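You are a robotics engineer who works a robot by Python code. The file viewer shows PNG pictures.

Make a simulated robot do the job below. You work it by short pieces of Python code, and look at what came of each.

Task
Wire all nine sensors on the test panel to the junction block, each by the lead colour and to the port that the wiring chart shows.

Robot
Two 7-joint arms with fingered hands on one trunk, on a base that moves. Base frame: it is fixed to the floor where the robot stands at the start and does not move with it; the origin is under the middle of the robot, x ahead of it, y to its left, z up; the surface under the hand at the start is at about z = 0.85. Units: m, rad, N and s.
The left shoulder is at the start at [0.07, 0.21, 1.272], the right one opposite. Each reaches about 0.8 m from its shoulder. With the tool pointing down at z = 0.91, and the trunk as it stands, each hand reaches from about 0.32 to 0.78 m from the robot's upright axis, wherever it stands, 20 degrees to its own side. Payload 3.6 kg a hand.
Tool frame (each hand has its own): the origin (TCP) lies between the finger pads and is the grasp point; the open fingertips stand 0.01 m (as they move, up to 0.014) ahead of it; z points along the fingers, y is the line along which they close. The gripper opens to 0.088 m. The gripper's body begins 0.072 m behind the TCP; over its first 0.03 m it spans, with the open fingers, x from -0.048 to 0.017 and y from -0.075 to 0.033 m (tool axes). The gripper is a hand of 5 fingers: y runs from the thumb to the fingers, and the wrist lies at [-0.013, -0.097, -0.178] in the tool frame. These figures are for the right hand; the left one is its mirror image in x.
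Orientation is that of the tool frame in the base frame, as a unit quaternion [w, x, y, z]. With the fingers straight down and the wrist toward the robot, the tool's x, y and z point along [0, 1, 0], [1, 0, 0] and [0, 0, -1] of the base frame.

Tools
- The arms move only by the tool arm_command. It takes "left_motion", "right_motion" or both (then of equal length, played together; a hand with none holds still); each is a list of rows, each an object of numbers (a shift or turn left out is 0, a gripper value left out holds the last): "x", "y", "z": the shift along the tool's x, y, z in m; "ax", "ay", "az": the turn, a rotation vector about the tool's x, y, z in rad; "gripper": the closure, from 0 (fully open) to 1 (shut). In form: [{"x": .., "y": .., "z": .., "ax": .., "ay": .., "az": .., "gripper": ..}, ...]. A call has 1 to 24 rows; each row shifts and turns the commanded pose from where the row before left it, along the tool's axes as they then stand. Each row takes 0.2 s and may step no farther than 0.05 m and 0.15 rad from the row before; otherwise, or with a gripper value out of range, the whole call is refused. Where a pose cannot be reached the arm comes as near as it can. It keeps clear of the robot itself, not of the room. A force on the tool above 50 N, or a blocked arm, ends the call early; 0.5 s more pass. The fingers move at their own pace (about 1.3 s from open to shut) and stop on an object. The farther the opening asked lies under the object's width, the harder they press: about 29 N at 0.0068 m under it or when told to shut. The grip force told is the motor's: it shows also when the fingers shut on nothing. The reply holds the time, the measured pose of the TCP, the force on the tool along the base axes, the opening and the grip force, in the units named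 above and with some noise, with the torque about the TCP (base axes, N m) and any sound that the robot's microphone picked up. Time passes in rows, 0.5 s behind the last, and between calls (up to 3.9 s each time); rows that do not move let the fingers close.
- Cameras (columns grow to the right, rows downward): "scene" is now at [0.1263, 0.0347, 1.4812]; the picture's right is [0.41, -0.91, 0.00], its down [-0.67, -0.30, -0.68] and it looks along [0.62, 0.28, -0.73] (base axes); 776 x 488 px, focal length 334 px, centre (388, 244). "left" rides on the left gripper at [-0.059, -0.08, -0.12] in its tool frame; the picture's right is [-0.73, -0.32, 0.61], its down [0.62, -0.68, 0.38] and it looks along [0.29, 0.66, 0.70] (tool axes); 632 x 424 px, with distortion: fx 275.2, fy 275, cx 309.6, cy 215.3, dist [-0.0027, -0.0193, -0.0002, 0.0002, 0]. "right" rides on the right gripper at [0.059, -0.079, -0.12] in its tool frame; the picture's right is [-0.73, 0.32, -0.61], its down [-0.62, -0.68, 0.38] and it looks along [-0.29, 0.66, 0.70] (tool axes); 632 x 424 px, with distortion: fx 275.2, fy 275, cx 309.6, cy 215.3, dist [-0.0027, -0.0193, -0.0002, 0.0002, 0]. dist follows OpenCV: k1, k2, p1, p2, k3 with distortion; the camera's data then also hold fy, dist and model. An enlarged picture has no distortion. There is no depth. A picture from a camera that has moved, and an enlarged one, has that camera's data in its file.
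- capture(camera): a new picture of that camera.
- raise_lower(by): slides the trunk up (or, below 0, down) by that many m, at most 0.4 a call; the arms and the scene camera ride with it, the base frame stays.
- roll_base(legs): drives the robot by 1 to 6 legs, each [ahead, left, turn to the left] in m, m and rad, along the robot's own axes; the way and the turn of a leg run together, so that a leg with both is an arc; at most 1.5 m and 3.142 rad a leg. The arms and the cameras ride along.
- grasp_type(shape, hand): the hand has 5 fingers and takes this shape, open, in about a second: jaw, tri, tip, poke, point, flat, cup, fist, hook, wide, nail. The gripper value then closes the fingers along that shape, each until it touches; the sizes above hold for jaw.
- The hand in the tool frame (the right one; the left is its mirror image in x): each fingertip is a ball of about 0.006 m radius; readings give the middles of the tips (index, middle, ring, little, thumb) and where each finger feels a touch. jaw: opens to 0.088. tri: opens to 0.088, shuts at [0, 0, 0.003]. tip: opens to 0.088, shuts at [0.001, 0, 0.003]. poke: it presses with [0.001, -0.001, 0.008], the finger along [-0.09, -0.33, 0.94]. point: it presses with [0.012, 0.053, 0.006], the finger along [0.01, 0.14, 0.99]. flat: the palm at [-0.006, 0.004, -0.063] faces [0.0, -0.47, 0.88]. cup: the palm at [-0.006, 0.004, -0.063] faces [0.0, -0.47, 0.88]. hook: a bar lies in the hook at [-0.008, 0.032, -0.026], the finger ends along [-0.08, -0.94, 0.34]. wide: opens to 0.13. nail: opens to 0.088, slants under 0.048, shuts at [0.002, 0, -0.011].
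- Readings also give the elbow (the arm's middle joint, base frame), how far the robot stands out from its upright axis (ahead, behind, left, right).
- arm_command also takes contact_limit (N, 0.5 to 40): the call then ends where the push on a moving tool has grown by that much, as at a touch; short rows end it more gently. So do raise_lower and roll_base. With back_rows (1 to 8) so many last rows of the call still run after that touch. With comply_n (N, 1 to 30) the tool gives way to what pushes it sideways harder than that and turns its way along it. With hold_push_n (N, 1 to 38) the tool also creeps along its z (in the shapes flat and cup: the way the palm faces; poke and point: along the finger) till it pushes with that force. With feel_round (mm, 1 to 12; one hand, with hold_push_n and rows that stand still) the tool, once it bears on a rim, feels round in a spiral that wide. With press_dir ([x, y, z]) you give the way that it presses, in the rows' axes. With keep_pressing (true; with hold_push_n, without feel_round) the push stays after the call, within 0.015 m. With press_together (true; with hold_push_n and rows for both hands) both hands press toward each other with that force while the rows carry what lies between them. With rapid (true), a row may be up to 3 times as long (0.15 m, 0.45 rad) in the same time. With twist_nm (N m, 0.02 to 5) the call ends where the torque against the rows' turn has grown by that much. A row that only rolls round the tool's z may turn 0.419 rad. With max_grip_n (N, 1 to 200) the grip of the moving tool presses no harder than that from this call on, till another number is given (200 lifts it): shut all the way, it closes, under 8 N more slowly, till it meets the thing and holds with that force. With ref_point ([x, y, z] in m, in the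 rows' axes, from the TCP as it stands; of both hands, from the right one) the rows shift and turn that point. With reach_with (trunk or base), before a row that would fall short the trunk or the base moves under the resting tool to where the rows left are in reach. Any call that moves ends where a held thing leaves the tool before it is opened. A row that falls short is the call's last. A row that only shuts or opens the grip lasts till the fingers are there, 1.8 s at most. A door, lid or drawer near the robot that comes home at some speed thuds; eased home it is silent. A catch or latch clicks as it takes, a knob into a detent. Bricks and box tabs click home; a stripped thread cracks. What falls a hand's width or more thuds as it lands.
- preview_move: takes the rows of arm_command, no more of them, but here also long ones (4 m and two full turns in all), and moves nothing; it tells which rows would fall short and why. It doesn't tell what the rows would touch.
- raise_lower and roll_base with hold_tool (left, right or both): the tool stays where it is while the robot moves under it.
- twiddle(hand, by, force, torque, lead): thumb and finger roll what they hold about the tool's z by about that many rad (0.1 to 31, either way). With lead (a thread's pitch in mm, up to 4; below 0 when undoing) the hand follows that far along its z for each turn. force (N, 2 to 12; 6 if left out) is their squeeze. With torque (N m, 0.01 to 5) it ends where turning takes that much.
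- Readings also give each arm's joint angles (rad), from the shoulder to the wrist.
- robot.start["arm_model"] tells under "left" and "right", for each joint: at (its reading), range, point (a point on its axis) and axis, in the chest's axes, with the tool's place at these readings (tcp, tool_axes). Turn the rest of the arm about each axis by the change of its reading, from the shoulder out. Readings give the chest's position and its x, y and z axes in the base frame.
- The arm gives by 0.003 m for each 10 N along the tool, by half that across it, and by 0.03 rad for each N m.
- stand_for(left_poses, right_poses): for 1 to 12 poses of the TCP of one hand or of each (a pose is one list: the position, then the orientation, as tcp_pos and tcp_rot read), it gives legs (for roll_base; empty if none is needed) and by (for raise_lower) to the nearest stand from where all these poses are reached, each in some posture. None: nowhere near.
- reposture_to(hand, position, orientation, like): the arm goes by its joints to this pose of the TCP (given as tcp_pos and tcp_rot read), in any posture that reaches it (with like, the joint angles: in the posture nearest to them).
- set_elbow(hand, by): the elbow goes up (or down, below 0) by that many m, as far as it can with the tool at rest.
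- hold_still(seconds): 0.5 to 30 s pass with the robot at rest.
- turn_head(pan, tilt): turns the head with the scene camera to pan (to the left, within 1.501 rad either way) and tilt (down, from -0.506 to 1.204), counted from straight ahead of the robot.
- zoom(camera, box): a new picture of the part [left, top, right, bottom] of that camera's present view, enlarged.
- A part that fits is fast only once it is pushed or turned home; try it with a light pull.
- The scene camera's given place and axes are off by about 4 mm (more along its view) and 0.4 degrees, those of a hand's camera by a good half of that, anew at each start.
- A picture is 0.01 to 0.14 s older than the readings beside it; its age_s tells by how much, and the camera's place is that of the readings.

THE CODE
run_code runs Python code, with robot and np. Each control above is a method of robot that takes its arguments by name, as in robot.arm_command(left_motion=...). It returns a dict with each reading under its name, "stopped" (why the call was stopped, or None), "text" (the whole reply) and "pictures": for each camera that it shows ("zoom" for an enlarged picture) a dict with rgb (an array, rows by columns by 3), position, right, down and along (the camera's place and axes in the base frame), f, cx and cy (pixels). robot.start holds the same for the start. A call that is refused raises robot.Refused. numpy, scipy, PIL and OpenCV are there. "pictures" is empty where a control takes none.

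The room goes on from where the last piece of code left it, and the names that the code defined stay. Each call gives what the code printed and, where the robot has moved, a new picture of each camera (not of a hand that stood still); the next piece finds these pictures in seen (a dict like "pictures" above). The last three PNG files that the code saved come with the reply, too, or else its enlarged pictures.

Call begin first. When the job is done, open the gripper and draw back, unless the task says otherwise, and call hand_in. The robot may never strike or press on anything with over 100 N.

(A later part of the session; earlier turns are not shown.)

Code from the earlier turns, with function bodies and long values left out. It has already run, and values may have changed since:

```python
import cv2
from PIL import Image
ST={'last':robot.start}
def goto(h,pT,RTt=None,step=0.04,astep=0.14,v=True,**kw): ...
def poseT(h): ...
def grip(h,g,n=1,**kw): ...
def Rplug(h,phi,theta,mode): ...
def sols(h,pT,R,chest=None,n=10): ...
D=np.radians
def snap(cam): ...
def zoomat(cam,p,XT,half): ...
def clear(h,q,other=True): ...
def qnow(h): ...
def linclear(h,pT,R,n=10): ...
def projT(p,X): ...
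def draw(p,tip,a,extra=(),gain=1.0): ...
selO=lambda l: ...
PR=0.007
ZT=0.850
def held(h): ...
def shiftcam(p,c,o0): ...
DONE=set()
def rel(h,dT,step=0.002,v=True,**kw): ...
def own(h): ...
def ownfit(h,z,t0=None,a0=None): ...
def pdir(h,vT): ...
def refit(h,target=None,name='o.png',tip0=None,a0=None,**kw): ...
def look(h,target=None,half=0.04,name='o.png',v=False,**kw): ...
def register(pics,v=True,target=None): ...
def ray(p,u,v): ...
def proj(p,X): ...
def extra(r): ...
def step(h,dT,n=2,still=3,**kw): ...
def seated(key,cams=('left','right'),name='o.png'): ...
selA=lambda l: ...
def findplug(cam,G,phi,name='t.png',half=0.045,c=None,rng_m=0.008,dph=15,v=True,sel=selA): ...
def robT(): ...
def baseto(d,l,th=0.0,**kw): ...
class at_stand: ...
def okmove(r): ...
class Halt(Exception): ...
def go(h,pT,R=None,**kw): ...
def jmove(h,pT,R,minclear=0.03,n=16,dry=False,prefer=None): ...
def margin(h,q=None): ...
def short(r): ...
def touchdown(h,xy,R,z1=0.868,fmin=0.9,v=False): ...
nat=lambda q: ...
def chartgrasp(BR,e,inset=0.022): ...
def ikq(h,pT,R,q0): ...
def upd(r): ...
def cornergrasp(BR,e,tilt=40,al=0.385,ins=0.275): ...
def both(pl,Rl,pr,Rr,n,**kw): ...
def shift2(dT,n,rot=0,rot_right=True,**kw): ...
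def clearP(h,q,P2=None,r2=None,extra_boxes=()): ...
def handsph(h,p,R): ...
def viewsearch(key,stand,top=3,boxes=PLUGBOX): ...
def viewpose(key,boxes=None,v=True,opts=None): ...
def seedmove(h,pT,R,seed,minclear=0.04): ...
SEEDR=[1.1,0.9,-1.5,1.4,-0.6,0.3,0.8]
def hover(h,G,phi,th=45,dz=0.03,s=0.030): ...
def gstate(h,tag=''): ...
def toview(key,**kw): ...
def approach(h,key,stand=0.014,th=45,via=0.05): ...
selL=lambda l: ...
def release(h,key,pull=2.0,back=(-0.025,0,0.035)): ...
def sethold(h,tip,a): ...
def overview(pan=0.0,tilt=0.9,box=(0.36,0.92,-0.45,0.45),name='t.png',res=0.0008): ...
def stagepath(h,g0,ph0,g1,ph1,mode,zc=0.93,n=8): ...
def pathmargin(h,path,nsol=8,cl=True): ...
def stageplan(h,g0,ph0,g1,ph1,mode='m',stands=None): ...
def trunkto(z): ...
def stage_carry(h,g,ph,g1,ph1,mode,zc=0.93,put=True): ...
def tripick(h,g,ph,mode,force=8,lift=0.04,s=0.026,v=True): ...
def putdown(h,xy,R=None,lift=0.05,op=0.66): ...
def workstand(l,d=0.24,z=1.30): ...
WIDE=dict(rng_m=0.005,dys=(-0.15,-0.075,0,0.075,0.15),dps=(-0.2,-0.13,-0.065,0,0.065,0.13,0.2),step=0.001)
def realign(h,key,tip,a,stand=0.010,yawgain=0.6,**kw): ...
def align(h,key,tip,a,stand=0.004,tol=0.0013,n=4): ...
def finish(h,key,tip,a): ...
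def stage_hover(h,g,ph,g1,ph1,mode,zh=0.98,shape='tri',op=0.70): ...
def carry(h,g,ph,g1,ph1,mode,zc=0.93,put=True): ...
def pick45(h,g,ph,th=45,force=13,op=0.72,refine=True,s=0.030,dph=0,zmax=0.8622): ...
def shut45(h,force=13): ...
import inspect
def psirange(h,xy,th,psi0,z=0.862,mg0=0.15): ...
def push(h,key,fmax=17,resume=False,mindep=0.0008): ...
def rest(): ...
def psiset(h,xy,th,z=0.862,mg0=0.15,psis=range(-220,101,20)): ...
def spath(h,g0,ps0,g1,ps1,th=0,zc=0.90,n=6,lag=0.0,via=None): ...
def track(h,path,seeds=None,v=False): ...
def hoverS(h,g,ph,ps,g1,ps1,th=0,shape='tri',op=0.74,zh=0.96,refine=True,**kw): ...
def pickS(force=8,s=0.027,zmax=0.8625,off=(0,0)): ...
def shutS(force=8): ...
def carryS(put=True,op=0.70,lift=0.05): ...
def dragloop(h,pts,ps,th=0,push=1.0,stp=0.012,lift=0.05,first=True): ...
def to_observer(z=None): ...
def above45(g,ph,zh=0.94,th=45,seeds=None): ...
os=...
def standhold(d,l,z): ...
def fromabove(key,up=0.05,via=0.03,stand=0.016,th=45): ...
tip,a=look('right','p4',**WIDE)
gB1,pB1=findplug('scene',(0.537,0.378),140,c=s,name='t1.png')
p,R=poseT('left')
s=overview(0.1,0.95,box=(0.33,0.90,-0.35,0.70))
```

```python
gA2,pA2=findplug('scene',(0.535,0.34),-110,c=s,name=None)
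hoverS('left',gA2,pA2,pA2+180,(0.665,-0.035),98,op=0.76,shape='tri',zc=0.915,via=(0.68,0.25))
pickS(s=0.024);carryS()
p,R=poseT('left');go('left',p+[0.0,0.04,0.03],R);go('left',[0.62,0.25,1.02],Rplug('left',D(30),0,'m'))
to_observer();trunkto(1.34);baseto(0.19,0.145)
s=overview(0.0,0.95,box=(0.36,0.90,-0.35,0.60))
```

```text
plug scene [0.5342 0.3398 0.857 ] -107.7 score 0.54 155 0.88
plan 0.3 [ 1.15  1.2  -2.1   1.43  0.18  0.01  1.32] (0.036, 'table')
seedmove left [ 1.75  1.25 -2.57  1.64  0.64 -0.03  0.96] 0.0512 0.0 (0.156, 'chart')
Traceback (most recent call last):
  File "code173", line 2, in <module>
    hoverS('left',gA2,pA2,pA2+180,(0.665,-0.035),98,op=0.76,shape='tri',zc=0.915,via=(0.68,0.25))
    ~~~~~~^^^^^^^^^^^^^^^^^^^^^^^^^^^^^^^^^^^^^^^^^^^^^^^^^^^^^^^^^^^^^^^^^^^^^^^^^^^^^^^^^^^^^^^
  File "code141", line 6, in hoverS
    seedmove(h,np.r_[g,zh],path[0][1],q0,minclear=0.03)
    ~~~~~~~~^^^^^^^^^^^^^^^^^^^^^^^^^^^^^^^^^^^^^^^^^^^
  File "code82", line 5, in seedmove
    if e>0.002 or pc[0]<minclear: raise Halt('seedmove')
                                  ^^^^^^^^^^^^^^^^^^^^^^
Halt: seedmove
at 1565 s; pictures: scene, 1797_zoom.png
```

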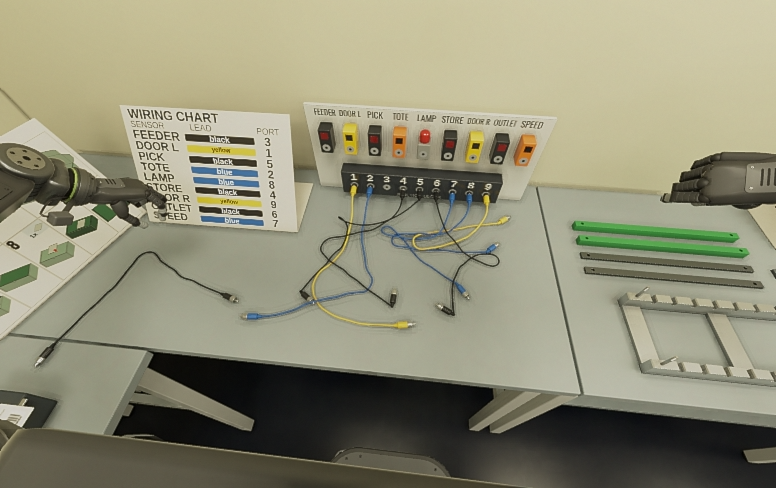

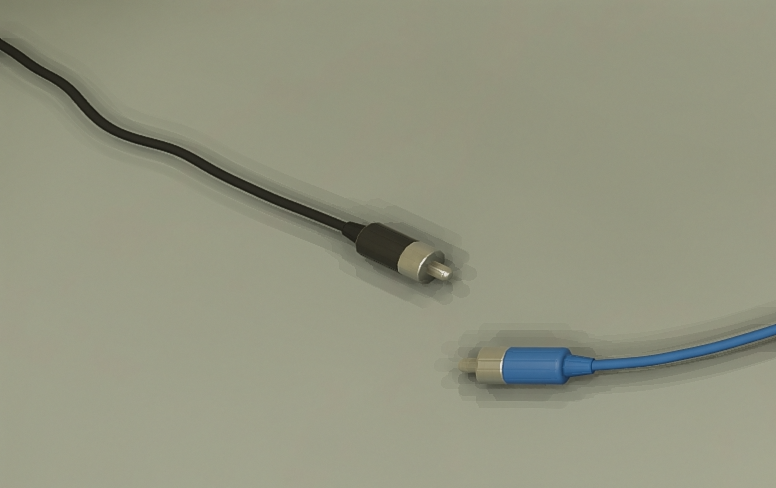

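```python
def hoverS(h,g,ph,ps,g1,ps1,th=0,shape='tri',op=0.74,zh=0.96,refine=True,**kw):
    path=spath(h,g,ps,g1,ps1,th,**kw);R=path[0][1];lc=linclear(h,np.r_[g,zh],R);lin=False
    if lc[0][0]>0.04 and lc[1]>0.15 and lc[2]<0.002:
        mg,q0,cm,qs=track(h,path,seeds=[lc[3]]);lin=mg>0.12
    if not lin: mg,q0,cm,qs=track(h,path)
    print('plan',lin,mg,q0,cm)
    if mg<0.08: raise Halt('no plan')
    if ST['last'][h+'_shape']!=shape: upd(robot.grasp_type(shape=shape,hand=h))
    grip(h,op,1)
    if lin: go(h,np.r_[g,zh],R,step=0.03)
    else: seedmove(h,np.r_[g,zh],R,q0,minclear=0.03)
    go(h,*path[0]);upd(robot.hold_still(seconds=0.5));print(qnow(h).round(2))
    if refine:
        g2,ph2=findplug(h,g,ph,rng_m=0.005,dph=6,name='t.png')
        if ST['fscore']>0.3 and np.linalg.norm(g2-g)<0.006: ps+=(ph2-ph+180)%360-180;g,ph=g2,ph2
        else: print('weak fit, kept the first')
    ST['sg']=dict(h=h,g=np.array(g),ph=ph,ps=ps,g1=np.array(g1),ps1=ps1,th=th,kw=kw)
hoverS('left',gA2,pA2,pA2+180,(0.665,-0.035),98,op=0.76,shape='tri',zc=0.915,via=(0.68,0.25))
pickS(s=0.024);carryS()
p,R=poseT('left');go('left',p+[0.0,0.04,0.03],R);go('left',[0.62,0.25,1.02],Rplug('left',D(30),0,'m'))
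to_observer();trunkto(1.34);baseto(0.19,0.145)
s=overview(0.0,0.95,box=(0.36,0.90,-0.35,0.60))
```

```text
plan True 0.27 [ 0.07  1.07 -0.54  1.43  1.32 -0.47 -0.35] (0.036, 'table')
[ 0.83  1.25 -1.65  1.46  1.5  -0.11 -0.13]
plug left [0.5355 0.3386 0.857 ] -108.7 score 0.44 142 0.73
down [0.533  0.3305 0.8596] [-0.6 -2.4] [None, None, None, None, [-0.0026, -0.0203, 0.0105]]
shut z 0.8595 w 0.009 g 8.2 tips [-0.0073, 0.01, 0.0036] [0.0004, -0.0123, 0.0027] touch [-0.0071, 0.0088, 0.0052] [-0.0019, -0.0092, 0.0045]
lift z 0.8689 w 0.0087 g 7.7 tips [-0.0077, 0.0102, 0.0046] [0.0004, -0.0123, 0.0027] touch [-0.0078, 0.0052, 0.0034] [-0.0013, -0.0078, 0.0036]
carried [ 0.81  0.25 -1.29  1.23  0.22 -1.13  1.29] 0.0096
put at [ 0.666 -0.034  0.86 ]
seedmove left [ 0.79  1.19 -0.88  1.86 -0.46  0.97 -0.27] 0.0 0.44 (0.136, 'chart')
  -> [ 0.83  1.21 -0.93  1.87 -0.44  0.96 -0.28] None
trunk 1.3435 None
base [0.1897 0.1431 0.012 ] None {}
at 1611 s; pictures: scene, right, left, t.png
```

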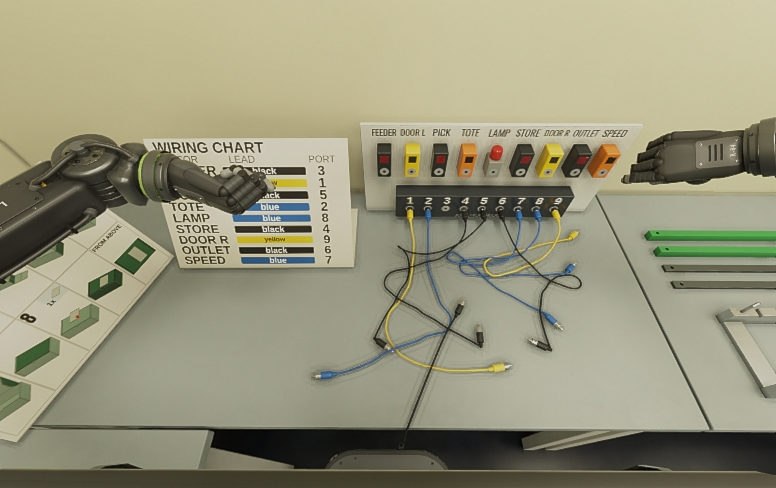

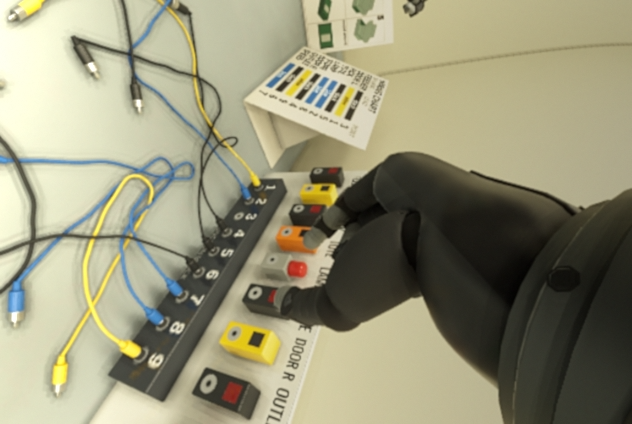

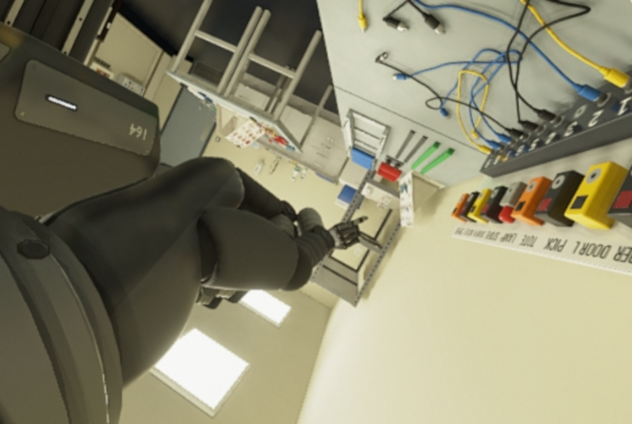

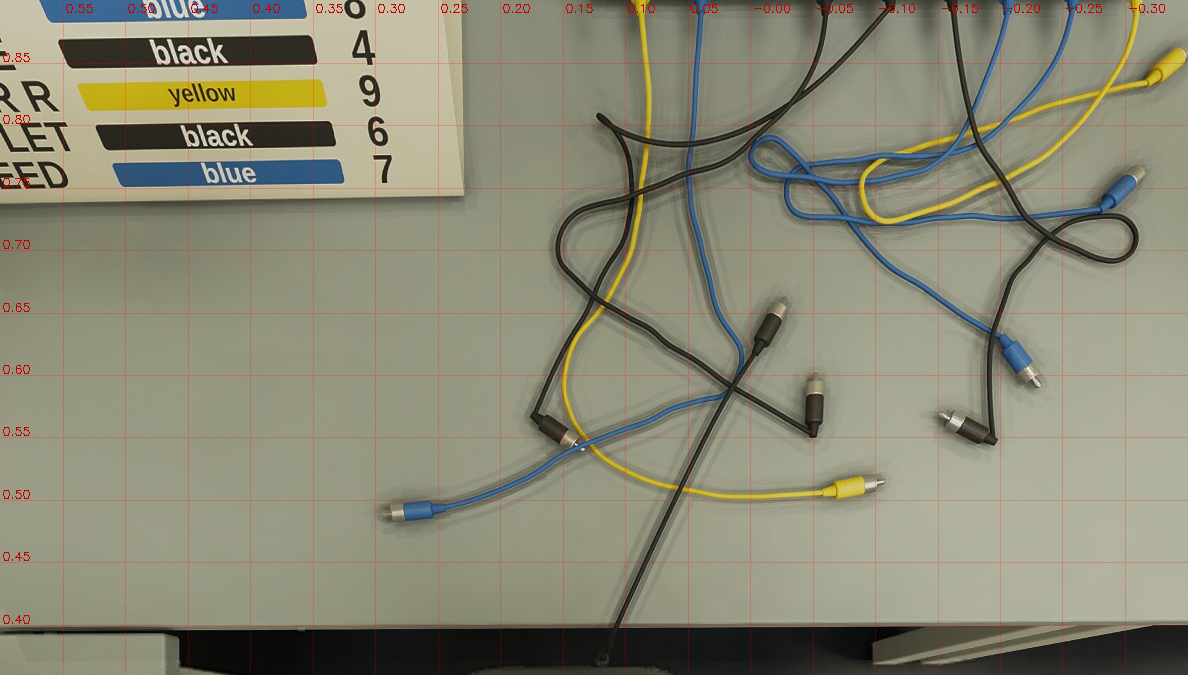

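```python
gA2,pA2=findplug('scene',(0.635,-0.013),-30,c=s,name='t2.png')
above45(gA2,pA2,zh=0.92);pick45('right',gA2,pA2);print(qnow('right').round(2))
```

```text
plug scene [ 0.6349 -0.0132  0.857 ] -28.2 score 0.52 160 0.82
pick plan 0.49 [ 0.44  0.9  -1.3   2.03 -0.32 -0.82  0.34] (0.024, 'table')
[ 0.23  0.85 -1.05  2.03 -0.28 -0.78  0.14] (0.082, 'table')
plug right [ 0.6357 -0.0129  0.857 ] -28.7 score 0.64 148 0.84
down [ 0.6348 -0.0116  0.8596] [0.9 0.2] [[0.0018, 0.0206, 0.0097], [0.0015, -0.0216, 0.01]]
shut z 0.8596 w 0.0162 g 12.9 tips [0.0004, 0.0102, 0.0026] [-0.0004, -0.0107, 0.0006] touch [0.0011, 0.0086, 0.004] [0.0005, -0.0066, 0.0018]
lift z 0.8711 w 0.0104 g 5.3 tips [0.0, 0.0105, 0.0026] [-0.0005, -0.0112, 0.0023] touch [0.0017, 0.0065, 0.0032] [-0.0002, -0.0067, 0.0026]
[ 0.16  0.76 -1.02  1.86 -0.41 -0.67  0.21]
at 1630 s; pictures: scene, right, t2.png, t.png
```

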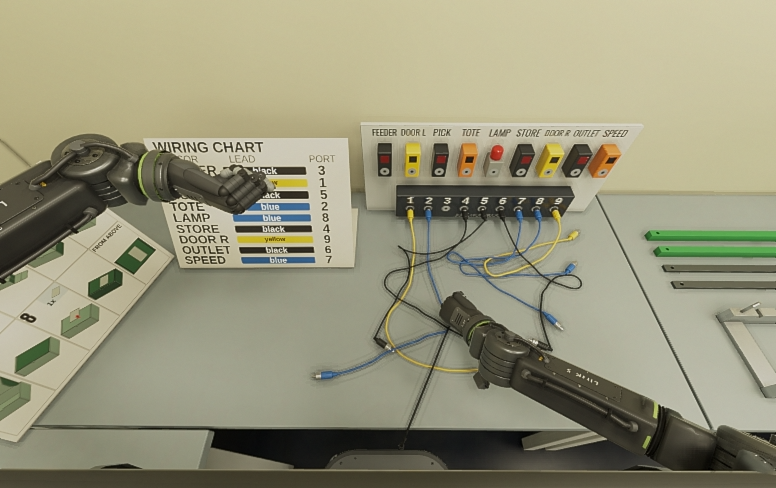

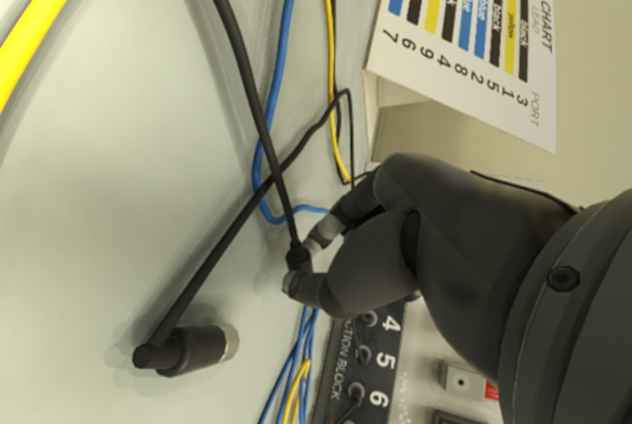

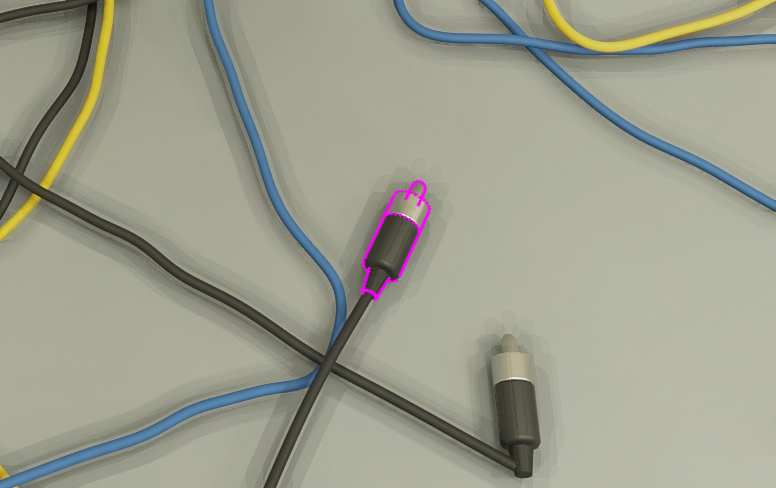

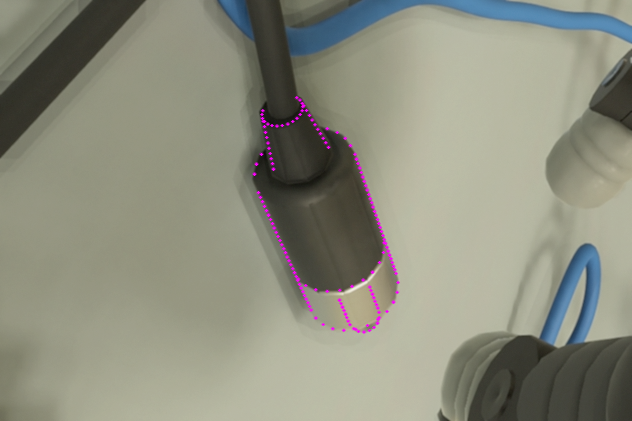

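```python
Rr=lambda ps,th:Rplug('right',D(ps),D(th),'m')
with at_stand(0.0,0.145,1.385):
    path=[([0.52,0.08,1.05],Rr(0,55)),([0.46,0.10,1.13],Rr(0,70)),([0.41,0.12,1.22],Rr(0,85)),([0.41,0.12,1.35],Rr(0,100)),([0.41,0.12,1.48],Rr(0,115)),([0.45,0.22,1.48],Rr(10,115)),([0.47,0.33,1.48],Rr(20,115)),([0.47,0.33,1.42],Rr(20,110)),([0.42,0.28,1.3],Rr(10,95))]
    print(track('right',[(np.array(p),R) for p,R in path],seeds=[qnow('right'),SEEDR],v=True)[:3])
print(linclear('left',[0.68,0.56,1.25],Rplug('left',0,D(50),'m')))
for q,m,el in sols('left',[0.68,0.56,1.25],Rplug('left',0,D(60),'m')): print(q.round(2),round(m,2),el.round(2),clear('left',q))
```

```text
[ 0.7  0.8 -1.2  1.9  0.3 -0.5 -0.5] [ 0.58  0.23 -0.15 -0.94 -0.83  0.17  0.49  0.5   0.25] [ 0.7  0.2 -1.2  2.3 -0.3 -0.9 -0.7]
(-0.94, array([ 0.66,  0.77, -1.21,  1.93,  0.25, -0.51, -0.45]), (0.234, 'table'))
((0.218, 'chart'), np.float64(0.49), np.float64(0.0), array([ 0.58,  1.71, -0.59,  1.77, -0.63,  0.81,  1.01]))
[ 0.83  1.76 -0.92  1.84 -0.44  0.66  0.71] 0.68 [0.24 0.66 1.38] (0.266, 'mailer')
[-0.32  1.27  0.61  1.84 -1.07  0.96  1.15] 0.45 [0.25 0.65 1.26] (0.266, 'mailer')
[ 1.77  1.71 -1.73  1.84  2.43 -0.75 -2.22] 0.44 [0.24 0.66 1.34] (0.266, 'mailer')
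[-0.15  1.17  0.53  1.84  1.96 -1.07 -1.93] 0.34 [0.26 0.64 1.23] (0.266, 'mailer')
[ 2.62  0.44  2.41  1.84  1.37  1.28 -0.56] 0.13 [0.41 0.5  1.57] (0.266, 'mailer')
[ 2.58  0.4   2.39  1.84 -1.73 -1.33  2.57] 0.08 [0.42 0.49 1.56] (0.266, 'mailer')
at 1630 s; pictures: none, as the robot has not moved
```

```python
for st in [(-0.08,0.145,1.385),(-0.12,0.145,1.385)]:
  with at_stand(*st):
    path=[([0.50,0.08,1.05],Rr(10,55)),([0.46,0.10,1.13],Rr(15,70)),([0.41,0.12,1.22],Rr(20,85)),([0.41,0.12,1.35],Rr(20,100)),([0.41,0.12,1.48],Rr(20,110)),([0.42,0.22,1.48],Rr(20,110)),([0.42,0.33,1.48],Rr(25,110)),([0.42,0.33,1.42],Rr(25,110)),([0.38,0.28,1.3],Rr(20,95))]
    print(track('right',[(np.array(p),R) for p,R in path],seeds=[qnow('right'),SEEDR],v=True)[:3])
```

```text
[ 1.1  0.7 -1.7  1.6  0.7 -0.1 -0.7] [0.88 0.58 0.31 0.21 0.22 0.37 0.55 0.57 0.36] [ 0.8  0.3 -1.1  2.2 -0.  -0.6 -0.8]
    [ 1.3  0.7 -1.9  1.6 -0.3 -0.1  0.5] [0.67 0.58 0.31 0.21 0.22 0.37 0.63 0.62 0.36] [ 1.1  0.4 -1.4  2.2 -0.3 -0.7 -0.3]
(0.21, array([ 1.11,  0.73, -1.65,  1.63,  0.75, -0.14, -0.7 ]), (0.241, 'table'))
    [ 1.3  0.6 -1.9  1.4  0.6  0.  -0.4] [0.69 0.74 0.46 0.36 0.38 0.52 0.57 0.57 0.49] [ 0.9  0.3 -1.2  2.   0.  -0.5 -0.7]
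    [ 1.3  0.6 -1.8  1.4 -0.8  0.   1. ] [0.73 0.74 0.46 0.36 0.38 0.52 0.65 0.65 0.49] [ 1.2  0.4 -1.5  2.  -0.3 -0.6 -0.1]
(0.36, array([ 1.26,  0.63, -1.84,  1.44, -0.79,  0.02,  0.97]), (0.241, 'table'))
at 1630 s; pictures: none, as the robot has not moved
```

```python
go('left',[0.68,0.56,1.25],Rplug('left',0,D(50),'m'),step=0.03)
p,R0=poseT('right');go('right',[p[0],p[1],0.90],R0,step=0.008);go('right',[0.60,0.02,0.98],Rr(-10,50),step=0.01);gstate('right')
standhold(0.05,0.145,1.385)
go('right',[0.50,0.08,1.06],Rr(10,60),step=0.01);gstate('right')
standhold(-0.11,0.145,1.385)
go('right',[0.46,0.10,1.13],Rr(15,75),step=0.01);gstate('right');print(qnow('right').round(2))
upd(robot.turn_head(pan=0,tilt=0.8))
```

```text
z 0.9811 w 0.0107 g 6.0 tips [0.001, 0.0093, 0.0031] [-0.0005, -0.0112, 0.0023] touch [0.0014, 0.0074, 0.0029] [-0.0002, -0.0068, 0.0023]
base [0.0523 0.1465 0.011 ] None
trunk 1.3859 None
 z 1.0594 w 0.0108 g 6.3 tips [0.001, 0.0093, 0.0031] [0.0009, -0.0112, 0.0011] touch [0.0011, 0.0062, 0.0036] [0.0008, -0.0068, 0.0021]
base [-0.111   0.1497  0.009 ] None
 z 1.1304 w 0.0108 g 5.6 tips [0.001, 0.0093, 0.0031] [0.0009, -0.0112, 0.0011] touch [0.0007, 0.006, 0.0028] [0.0009, -0.0074, 0.0015]
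[ 0.88  0.81 -1.32  1.84  0.22 -0.11 -0.56]
at 1652 s; pictures: scene, right, left
```

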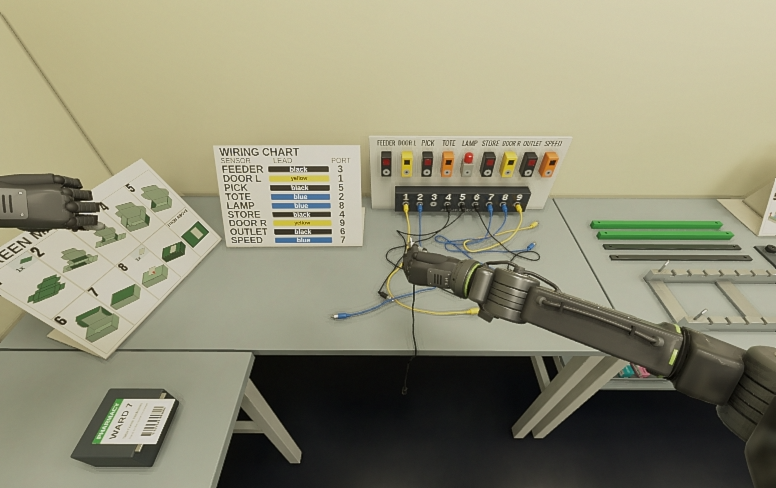

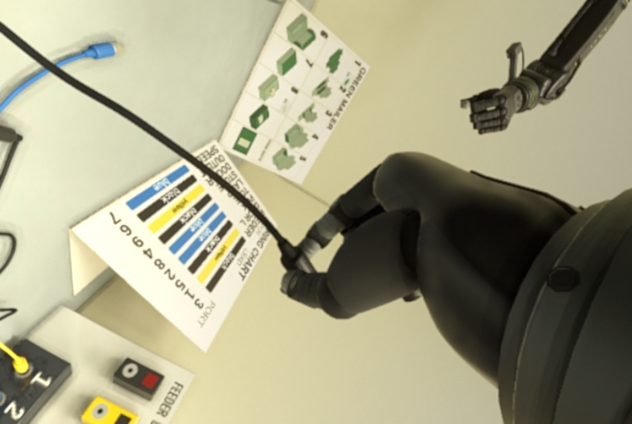

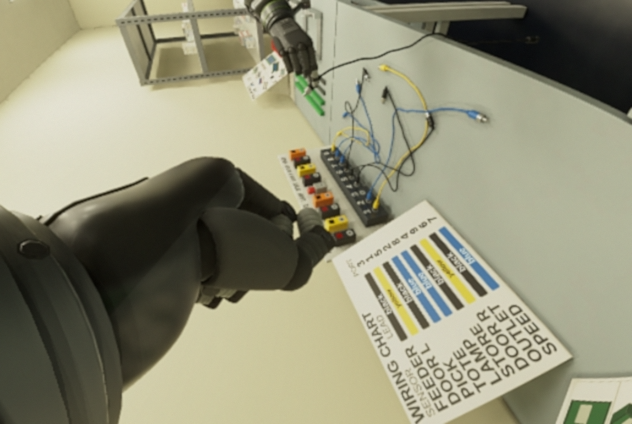

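```python
go('right',[0.40,0.12,1.22],Rr(20,88),step=0.01);go('right',[0.385,0.12,1.35],Rr(20,100),step=0.012);gstate('right')
go('right',[0.385,0.12,1.49],Rr(20,110),step=0.012,contact_limit=2.5);gstate('right');print(qnow('right').round(2))
upd(robot.hold_still(seconds=2))
```

```text
z 1.3467 w 0.0108 g 5.5 tips [0.001, 0.0093, 0.0031] [0.0009, -0.0112, 0.0011] touch [0.0013, 0.0059, 0.003] [0.0014, -0.0082, 0.002]
 z 1.4917 w 0.0108 g 5.8 tips [0.001, 0.0093, 0.0031] [0.0009, -0.0112, 0.0011] touch [0.0008, 0.0063, 0.0029] [0.0006, -0.0068, 0.0024]
[ 1.25  0.9  -1.    2.28  0.3  -0.32 -0.56]
at 1667 s; pictures: scene, right
```

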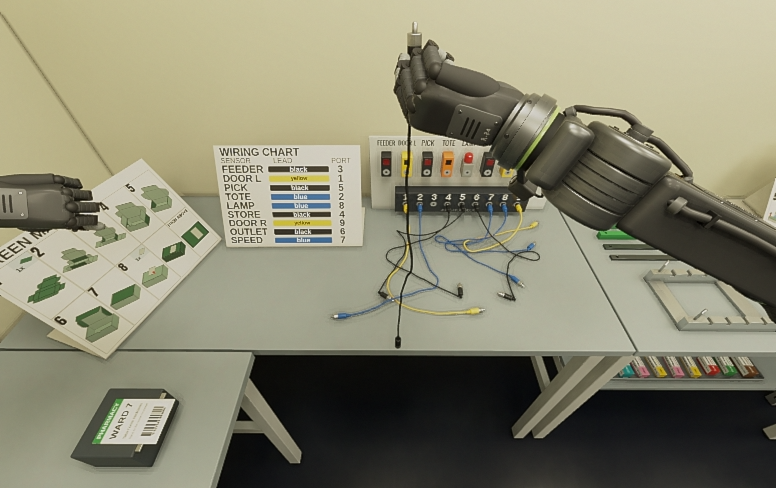

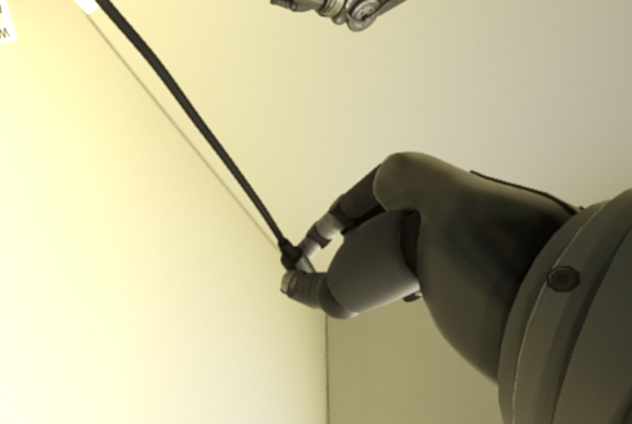

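```python
cl=snap('left');cs=snap('scene');X=np.array([0.375,0.125,0.93])
zl=zoomat('left',cl,X,0.09);zs=zoomat('scene',cs,X,0.09)
ims=[]
for z in (zl,zs):
    im=z['rgb'].copy()
    for zz in (0.85,0.90,0.95):
        u=projT(z,np.array([[0.375,0.125,zz]]))[0];cv2.drawMarker(im,(int(u[0]),int(u[1])),(255,0,0),0,10,1)
    ims.append(im[:421])
Image.fromarray(np.hstack(ims)).save('o.png');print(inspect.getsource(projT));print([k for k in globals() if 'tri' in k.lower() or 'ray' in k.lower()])
```

```text
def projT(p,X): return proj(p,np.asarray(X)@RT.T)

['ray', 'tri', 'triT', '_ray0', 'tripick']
at 1667 s; pictures: o.png
```

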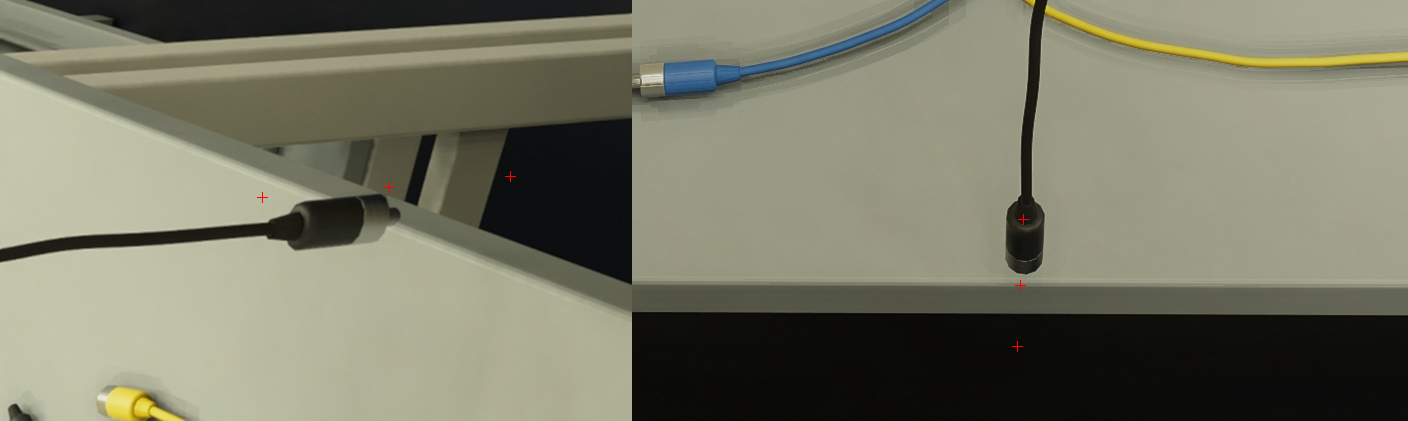

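```python
R=Rr(20,110)
go('right',[0.50,0.22,1.49],R,step=0.006);standhold(0.02,0.145,1.385)
go('right',[0.65,0.32,1.49],R,step=0.006);standhold(0.14,0.145,1.385);gstate('right');print(qnow('right').round(2),clear('right',qnow('right')))
upd(robot.hold_still(seconds=3))
```

```text
base [0.0126 0.1418 0.007 ] None
base [0.1423 0.1449 0.002 ] None
 z 1.4913 w 0.0108 g 6.0 tips [0.001, 0.0093, 0.0031] [0.0009, -0.0112, 0.0011] touch [0.0012, 0.0056, 0.0033] [0.0011, -0.0068, 0.0015]
[ 1.29  0.18 -1.11  1.92  0.05 -0.61 -0.64] (0.194, 'arm')
at 1692 s; pictures: scene, right, left
```

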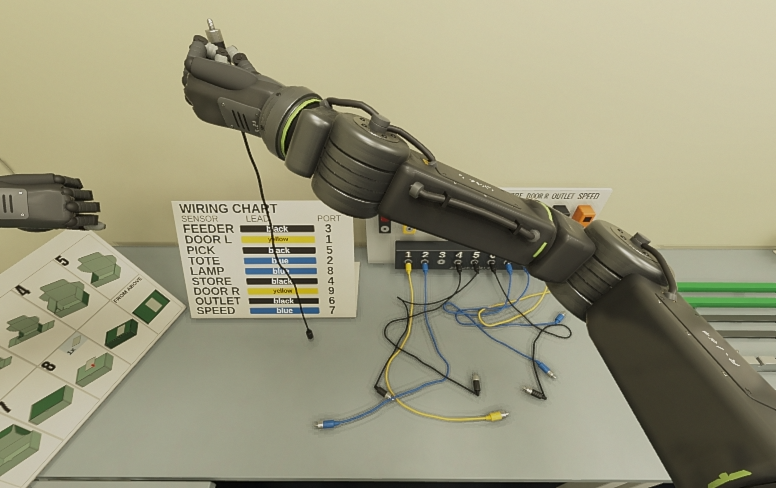

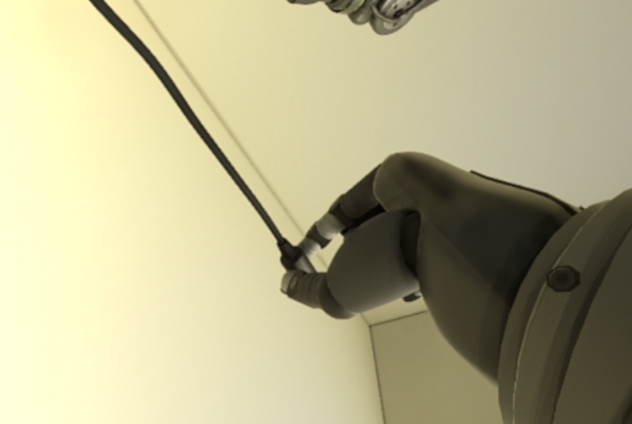

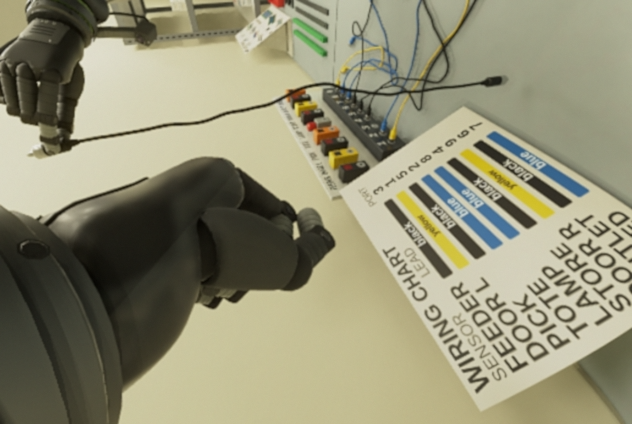

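```python
go('right',[0.65,0.32,1.445],Rr(20,110),step=0.006)
go('right',[0.615,0.295,1.432],Rr(20,108),step=0.005)
go('right',[0.585,0.275,1.385],Rr(20,105),step=0.005)
go('right',[0.585,0.25,1.34],Rr(20,100),step=0.006);print(qnow('right').round(2))
upd(robot.hold_still(seconds=0.5))
```

```text
[ 0.88  0.46 -1.17  2.31 -0.12 -0.67 -0.62]
at 1703 s; pictures: scene, right
```

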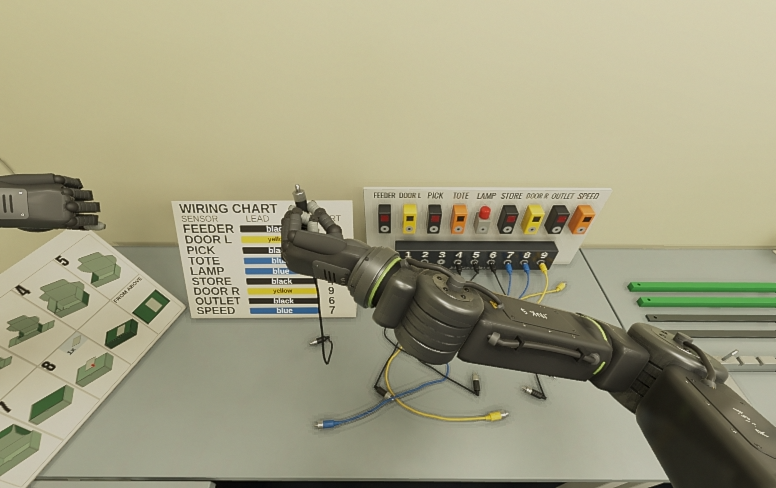

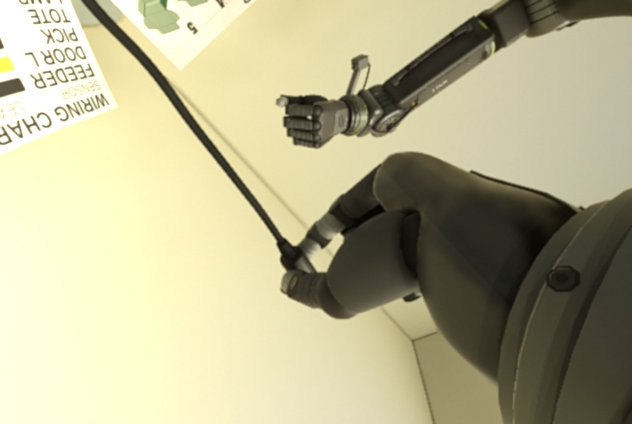

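```python
go('right',[0.63,0.17,1.22],Rr(10,80),step=0.01);go('right',[0.70,0.05,1.08],Rr(0,55),step=0.01);go('right',[0.76,0.0,0.98],Rr(0,45),step=0.01);gstate('right')
to_observer(z=1.25);standhold(0.22,0.145,1.30)
p,R,q=viewpose('p3');print(linclear('left',p+[-0.08,0.03,0.07],R));go('left',p+[-0.08,0.03,0.07],R);upd(robot.hold_still(seconds=0.7))
tip0,a0=held('right');zo=own('right');cx=snap('left');zx=zoomat('left',cx,tip0-a0*0.025,0.05)
Image.fromarray(np.hstack([draw(zo,tip0,a0,gain=1.5),draw(zx,tip0,a0,gain=1.5)])).save('o.png')
```

```text
z 0.9817 w 0.0108 g 5.8 tips [0.001, 0.0093, 0.0031] [0.0009, -0.0112, 0.0011] touch [0.0013, 0.0062, 0.0029] [0.0013, -0.0069, 0.0014]
seedmove left [ 0.74  1.17 -0.89  1.83 -0.47  0.97 -0.33] 0.0 0.44 (0.252, 'chart')
  -> [ 0.74  1.19 -0.89  1.85 -0.47  0.96 -0.33] None
base [0.2199 0.1448 0.01  ] None
trunk 1.303 None
view p3 (0.14, 0.22, 0.09) (480, 180) 120 [0.815 0.083 1.032] [ 0.8  0.4 -1.2  1.4 -0.8  0.4  0.2] 0.81 (0.041, 'chart')
((0.078, 'arm'), np.float64(0.54), np.float64(0.0), array([ 1.03,  0.74, -1.43,  1.91, -1.04,  0.09,  0.64]))
at 1724 s; pictures: scene, right, left, o.png
```

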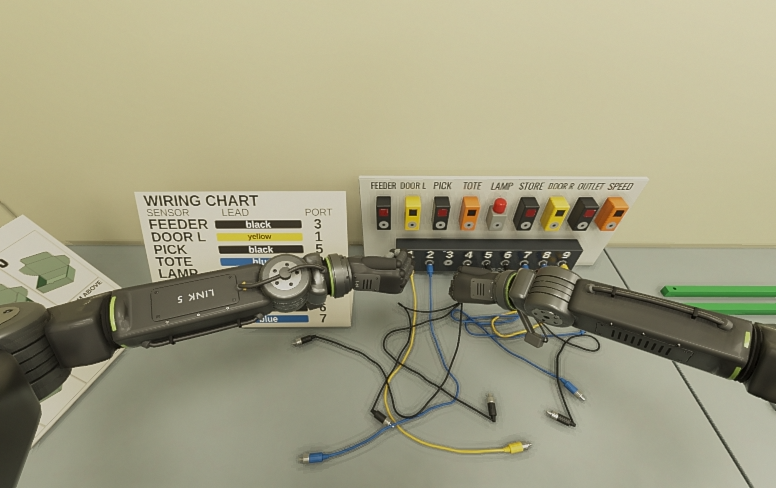

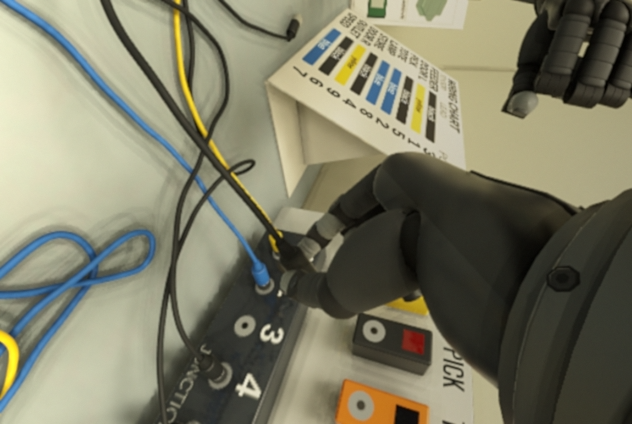

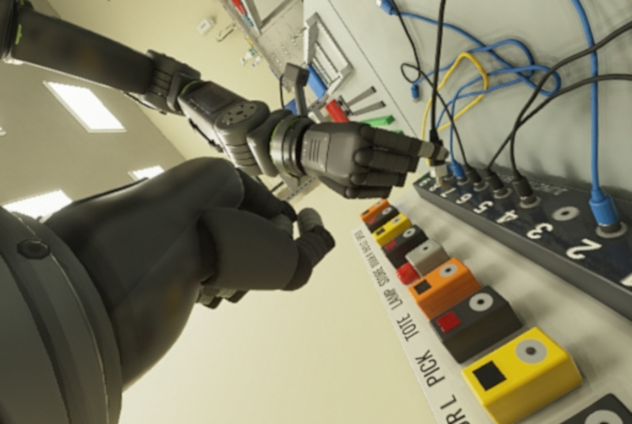

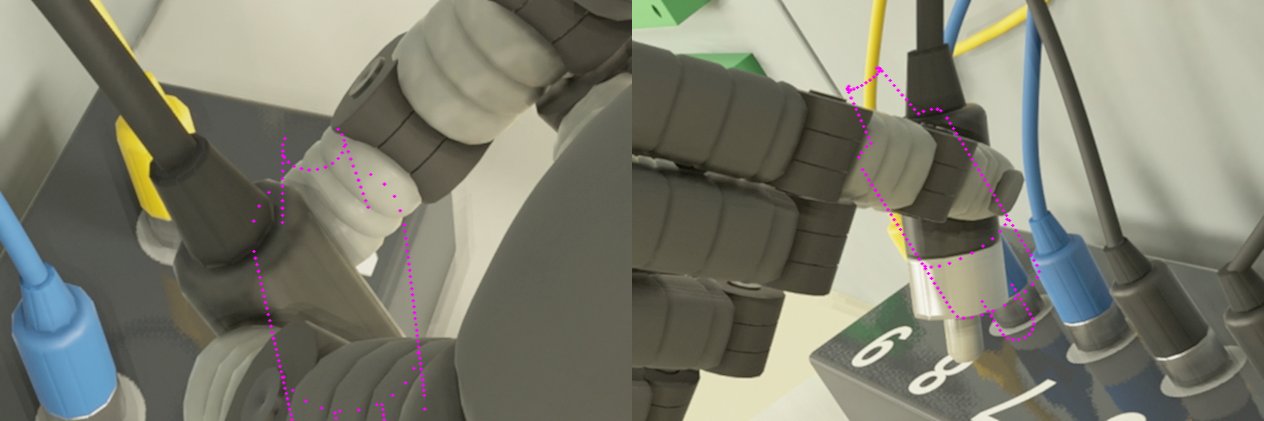

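```python
p,R=poseT('left');go('left',p+[-0.03,0.12,0.08],R)
R=Rr(0,45);go('right',[0.685,-0.045,0.94],R,step=0.01);go('right',[0.675,-0.045,0.876],R,step=0.008)
for i in range(14):
    p=poseT('right')[0];r,F=step('right',[0,0,-0.002 if p[2]>0.8635 else -0.001],n=1,still=2,contact_limit=5)
    if F[2]>2.0 or poseT('right')[0][2]<0.8595: break
gstate('right','flat');print(F)
p,R=poseT('right');a=R[:,2]*[1,1,0];a/=np.linalg.norm(a);c=p+R@np.array([0,0,0.003]);c[2]=min(c[2],ZT+PR+0.001);sethold('right',c+a*0.030,a)
go('right',p+[0,0,0.03],R,step=0.005);gstate('right');upd(robot.hold_still(seconds=0.5))
zo=own('right');Image.fromarray(draw(zo,*held('right'),gain=1.5)).save('o.png')
```

```text
flat z 0.861 w 0.0105 g 6.2 tips [0.0002, 0.0083, 0.0025] [0.0001, -0.0113, 0.0021] touch [0.0014, 0.0061, 0.0035] [-0.0002, -0.0078, 0.0026]
[ 0.6489 -0.3084  2.16  ]
 z 0.8896 w 0.0105 g 5.9 tips [0.0002, 0.0083, 0.0025] [0.0001, -0.0113, 0.0021] touch [0.0011, 0.0055, 0.0035] [-0.0002, -0.0068, 0.0019]
at 1741 s; pictures: scene, right, left, o.png
```

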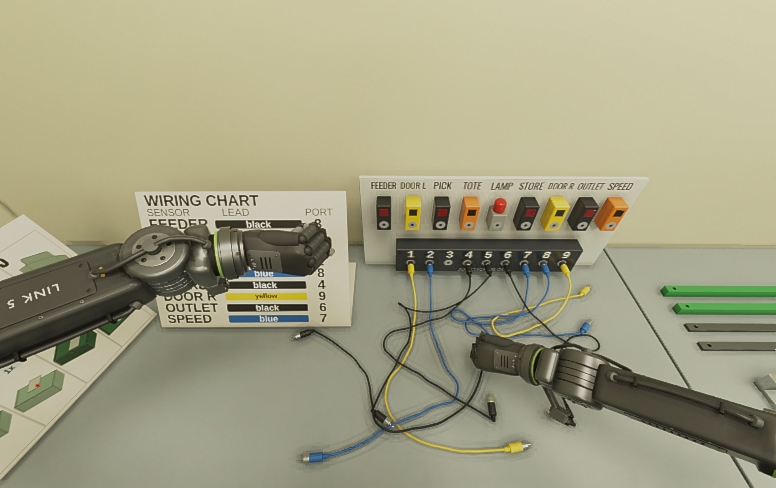

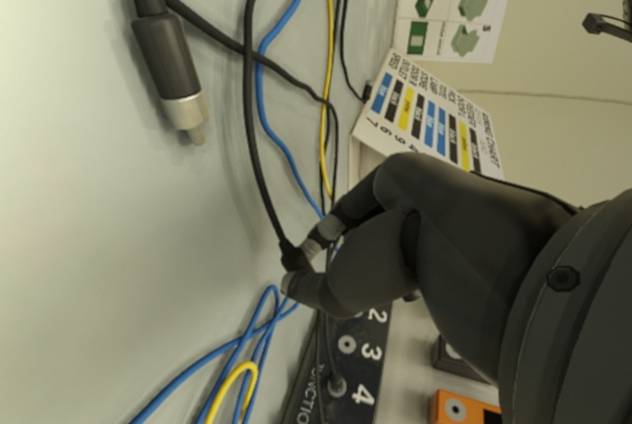

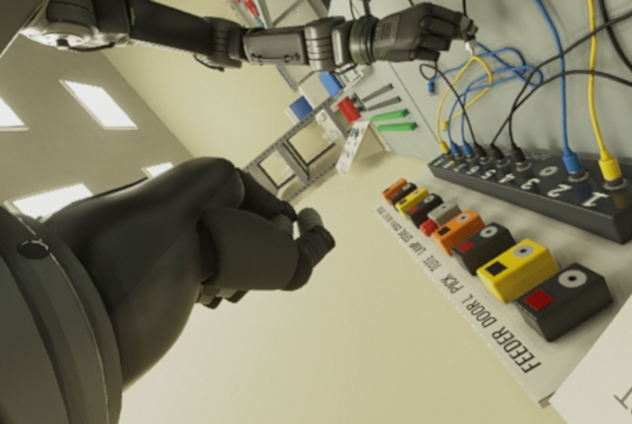

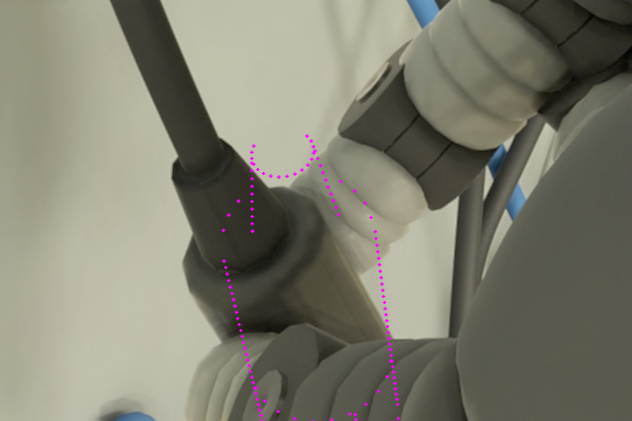

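```python
R=Rr(0,45);r=goto('right',[0.675,-0.045,0.8595],R,step=0.003,contact_limit=2.5,v=False)
grip('right',0.72,3);p,R=poseT('right');go('right',p+[0,0,0.035],R,step=0.01);upd(robot.hold_still(seconds=0.7))
g,ph=findplug('right',(0.677,-0.045),-5,rng_m=0.010,dph=24)
if ST['fscore']>0.4 and abs(ph)<45: pick45('right',g,ph,refine=False)
```

```text
plug right [ 0.6759 -0.053   0.857 ] -24.2 score 0.58 159 0.82
down [ 0.6744 -0.0529  0.859 ] [ 0.4 -0.7] [[0.0026, 0.0198, 0.0095], [0.0025, -0.0221, 0.01]]
shut z 0.8593 w 0.0078 g 12.5 tips [0.0006, 0.0093, 0.0042] [0.0005, -0.0109, 0.0022] touch [0.0009, 0.007, 0.0051] [0.0, -0.0071, 0.0021]
lift z 0.8681 w 0.0079 g 5.7 tips [0.0006, 0.0093, 0.0042] [-0.0003, -0.0123, 0.002] touch [0.0019, 0.0059, 0.0043] [0.0008, -0.0073, 0.0027]
at 1762 s; pictures: scene, right, t.png
```

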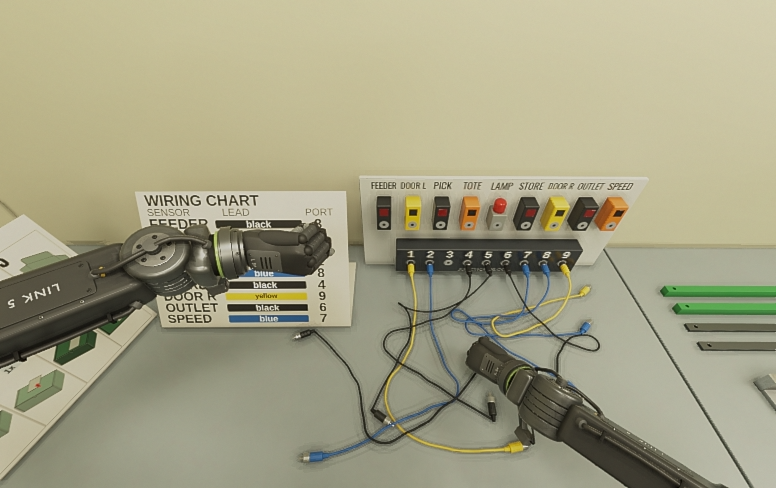

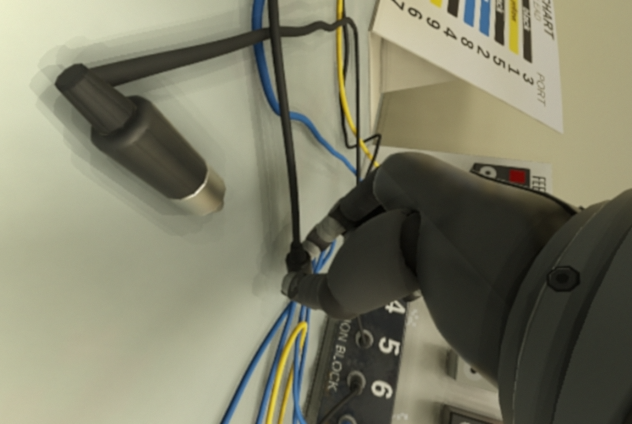

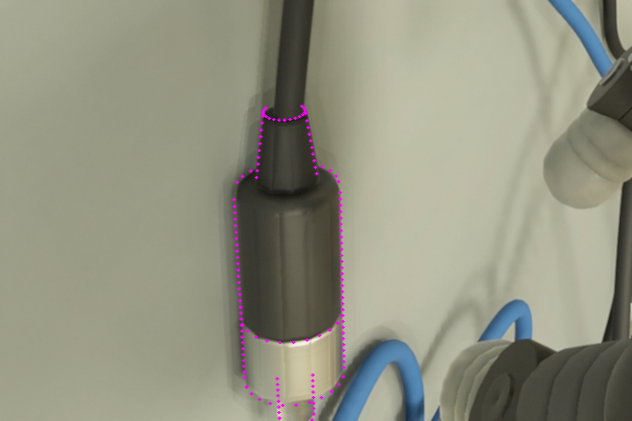

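```python
p,R0=poseT('right');go('right',[p[0],p[1],0.92],R0,step=0.01)
print(linclear('right',[0.69,0.02,1.13],Rr(0,45)))
go('right',[0.69,0.02,1.13],Rr(0,45),step=0.012);go('right',[0.79,0.0,1.05],Rr(0,45),step=0.012)
fromabove('p3');toview('p3')
upd(robot.hold_still(seconds=1.0));tip,a=look('right','p3',**WIDE)
```

```text
((0.105, 'table'), np.float64(0.16), np.float64(0.0), array([ 1.  ,  1.12, -1.09,  2.34,  0.98, -0.81, -0.55]))
at p3 z 0.9056 w 0.0082 g 5.8 tips [0.0008, 0.0088, 0.0043] [0.0004, -0.0119, 0.0019] touch [0.001, 0.0063, 0.0038] [0.0001, -0.0063, 0.0029]
[ 0.71  0.64 -1.03  1.32  1.41 -0.46 -1.6 ] (0.049, 'block')
view p3 (0.14, 0.22, 0.09) (480, 180) 120 [0.815 0.083 1.032] [ 0.8  0.4 -1.1  1.4 -0.8  0.4  0.2] 0.82 (0.041, 'chart')
fit s=0.49 yaw,pitch [-5.5  4. ] 147 0.71 moved [ 1.2 -2.3 -0.4]
tip-socket mm [-14.6  -3.5  -0.3]
at 1779 s; pictures: scene, right, left, o.png
```

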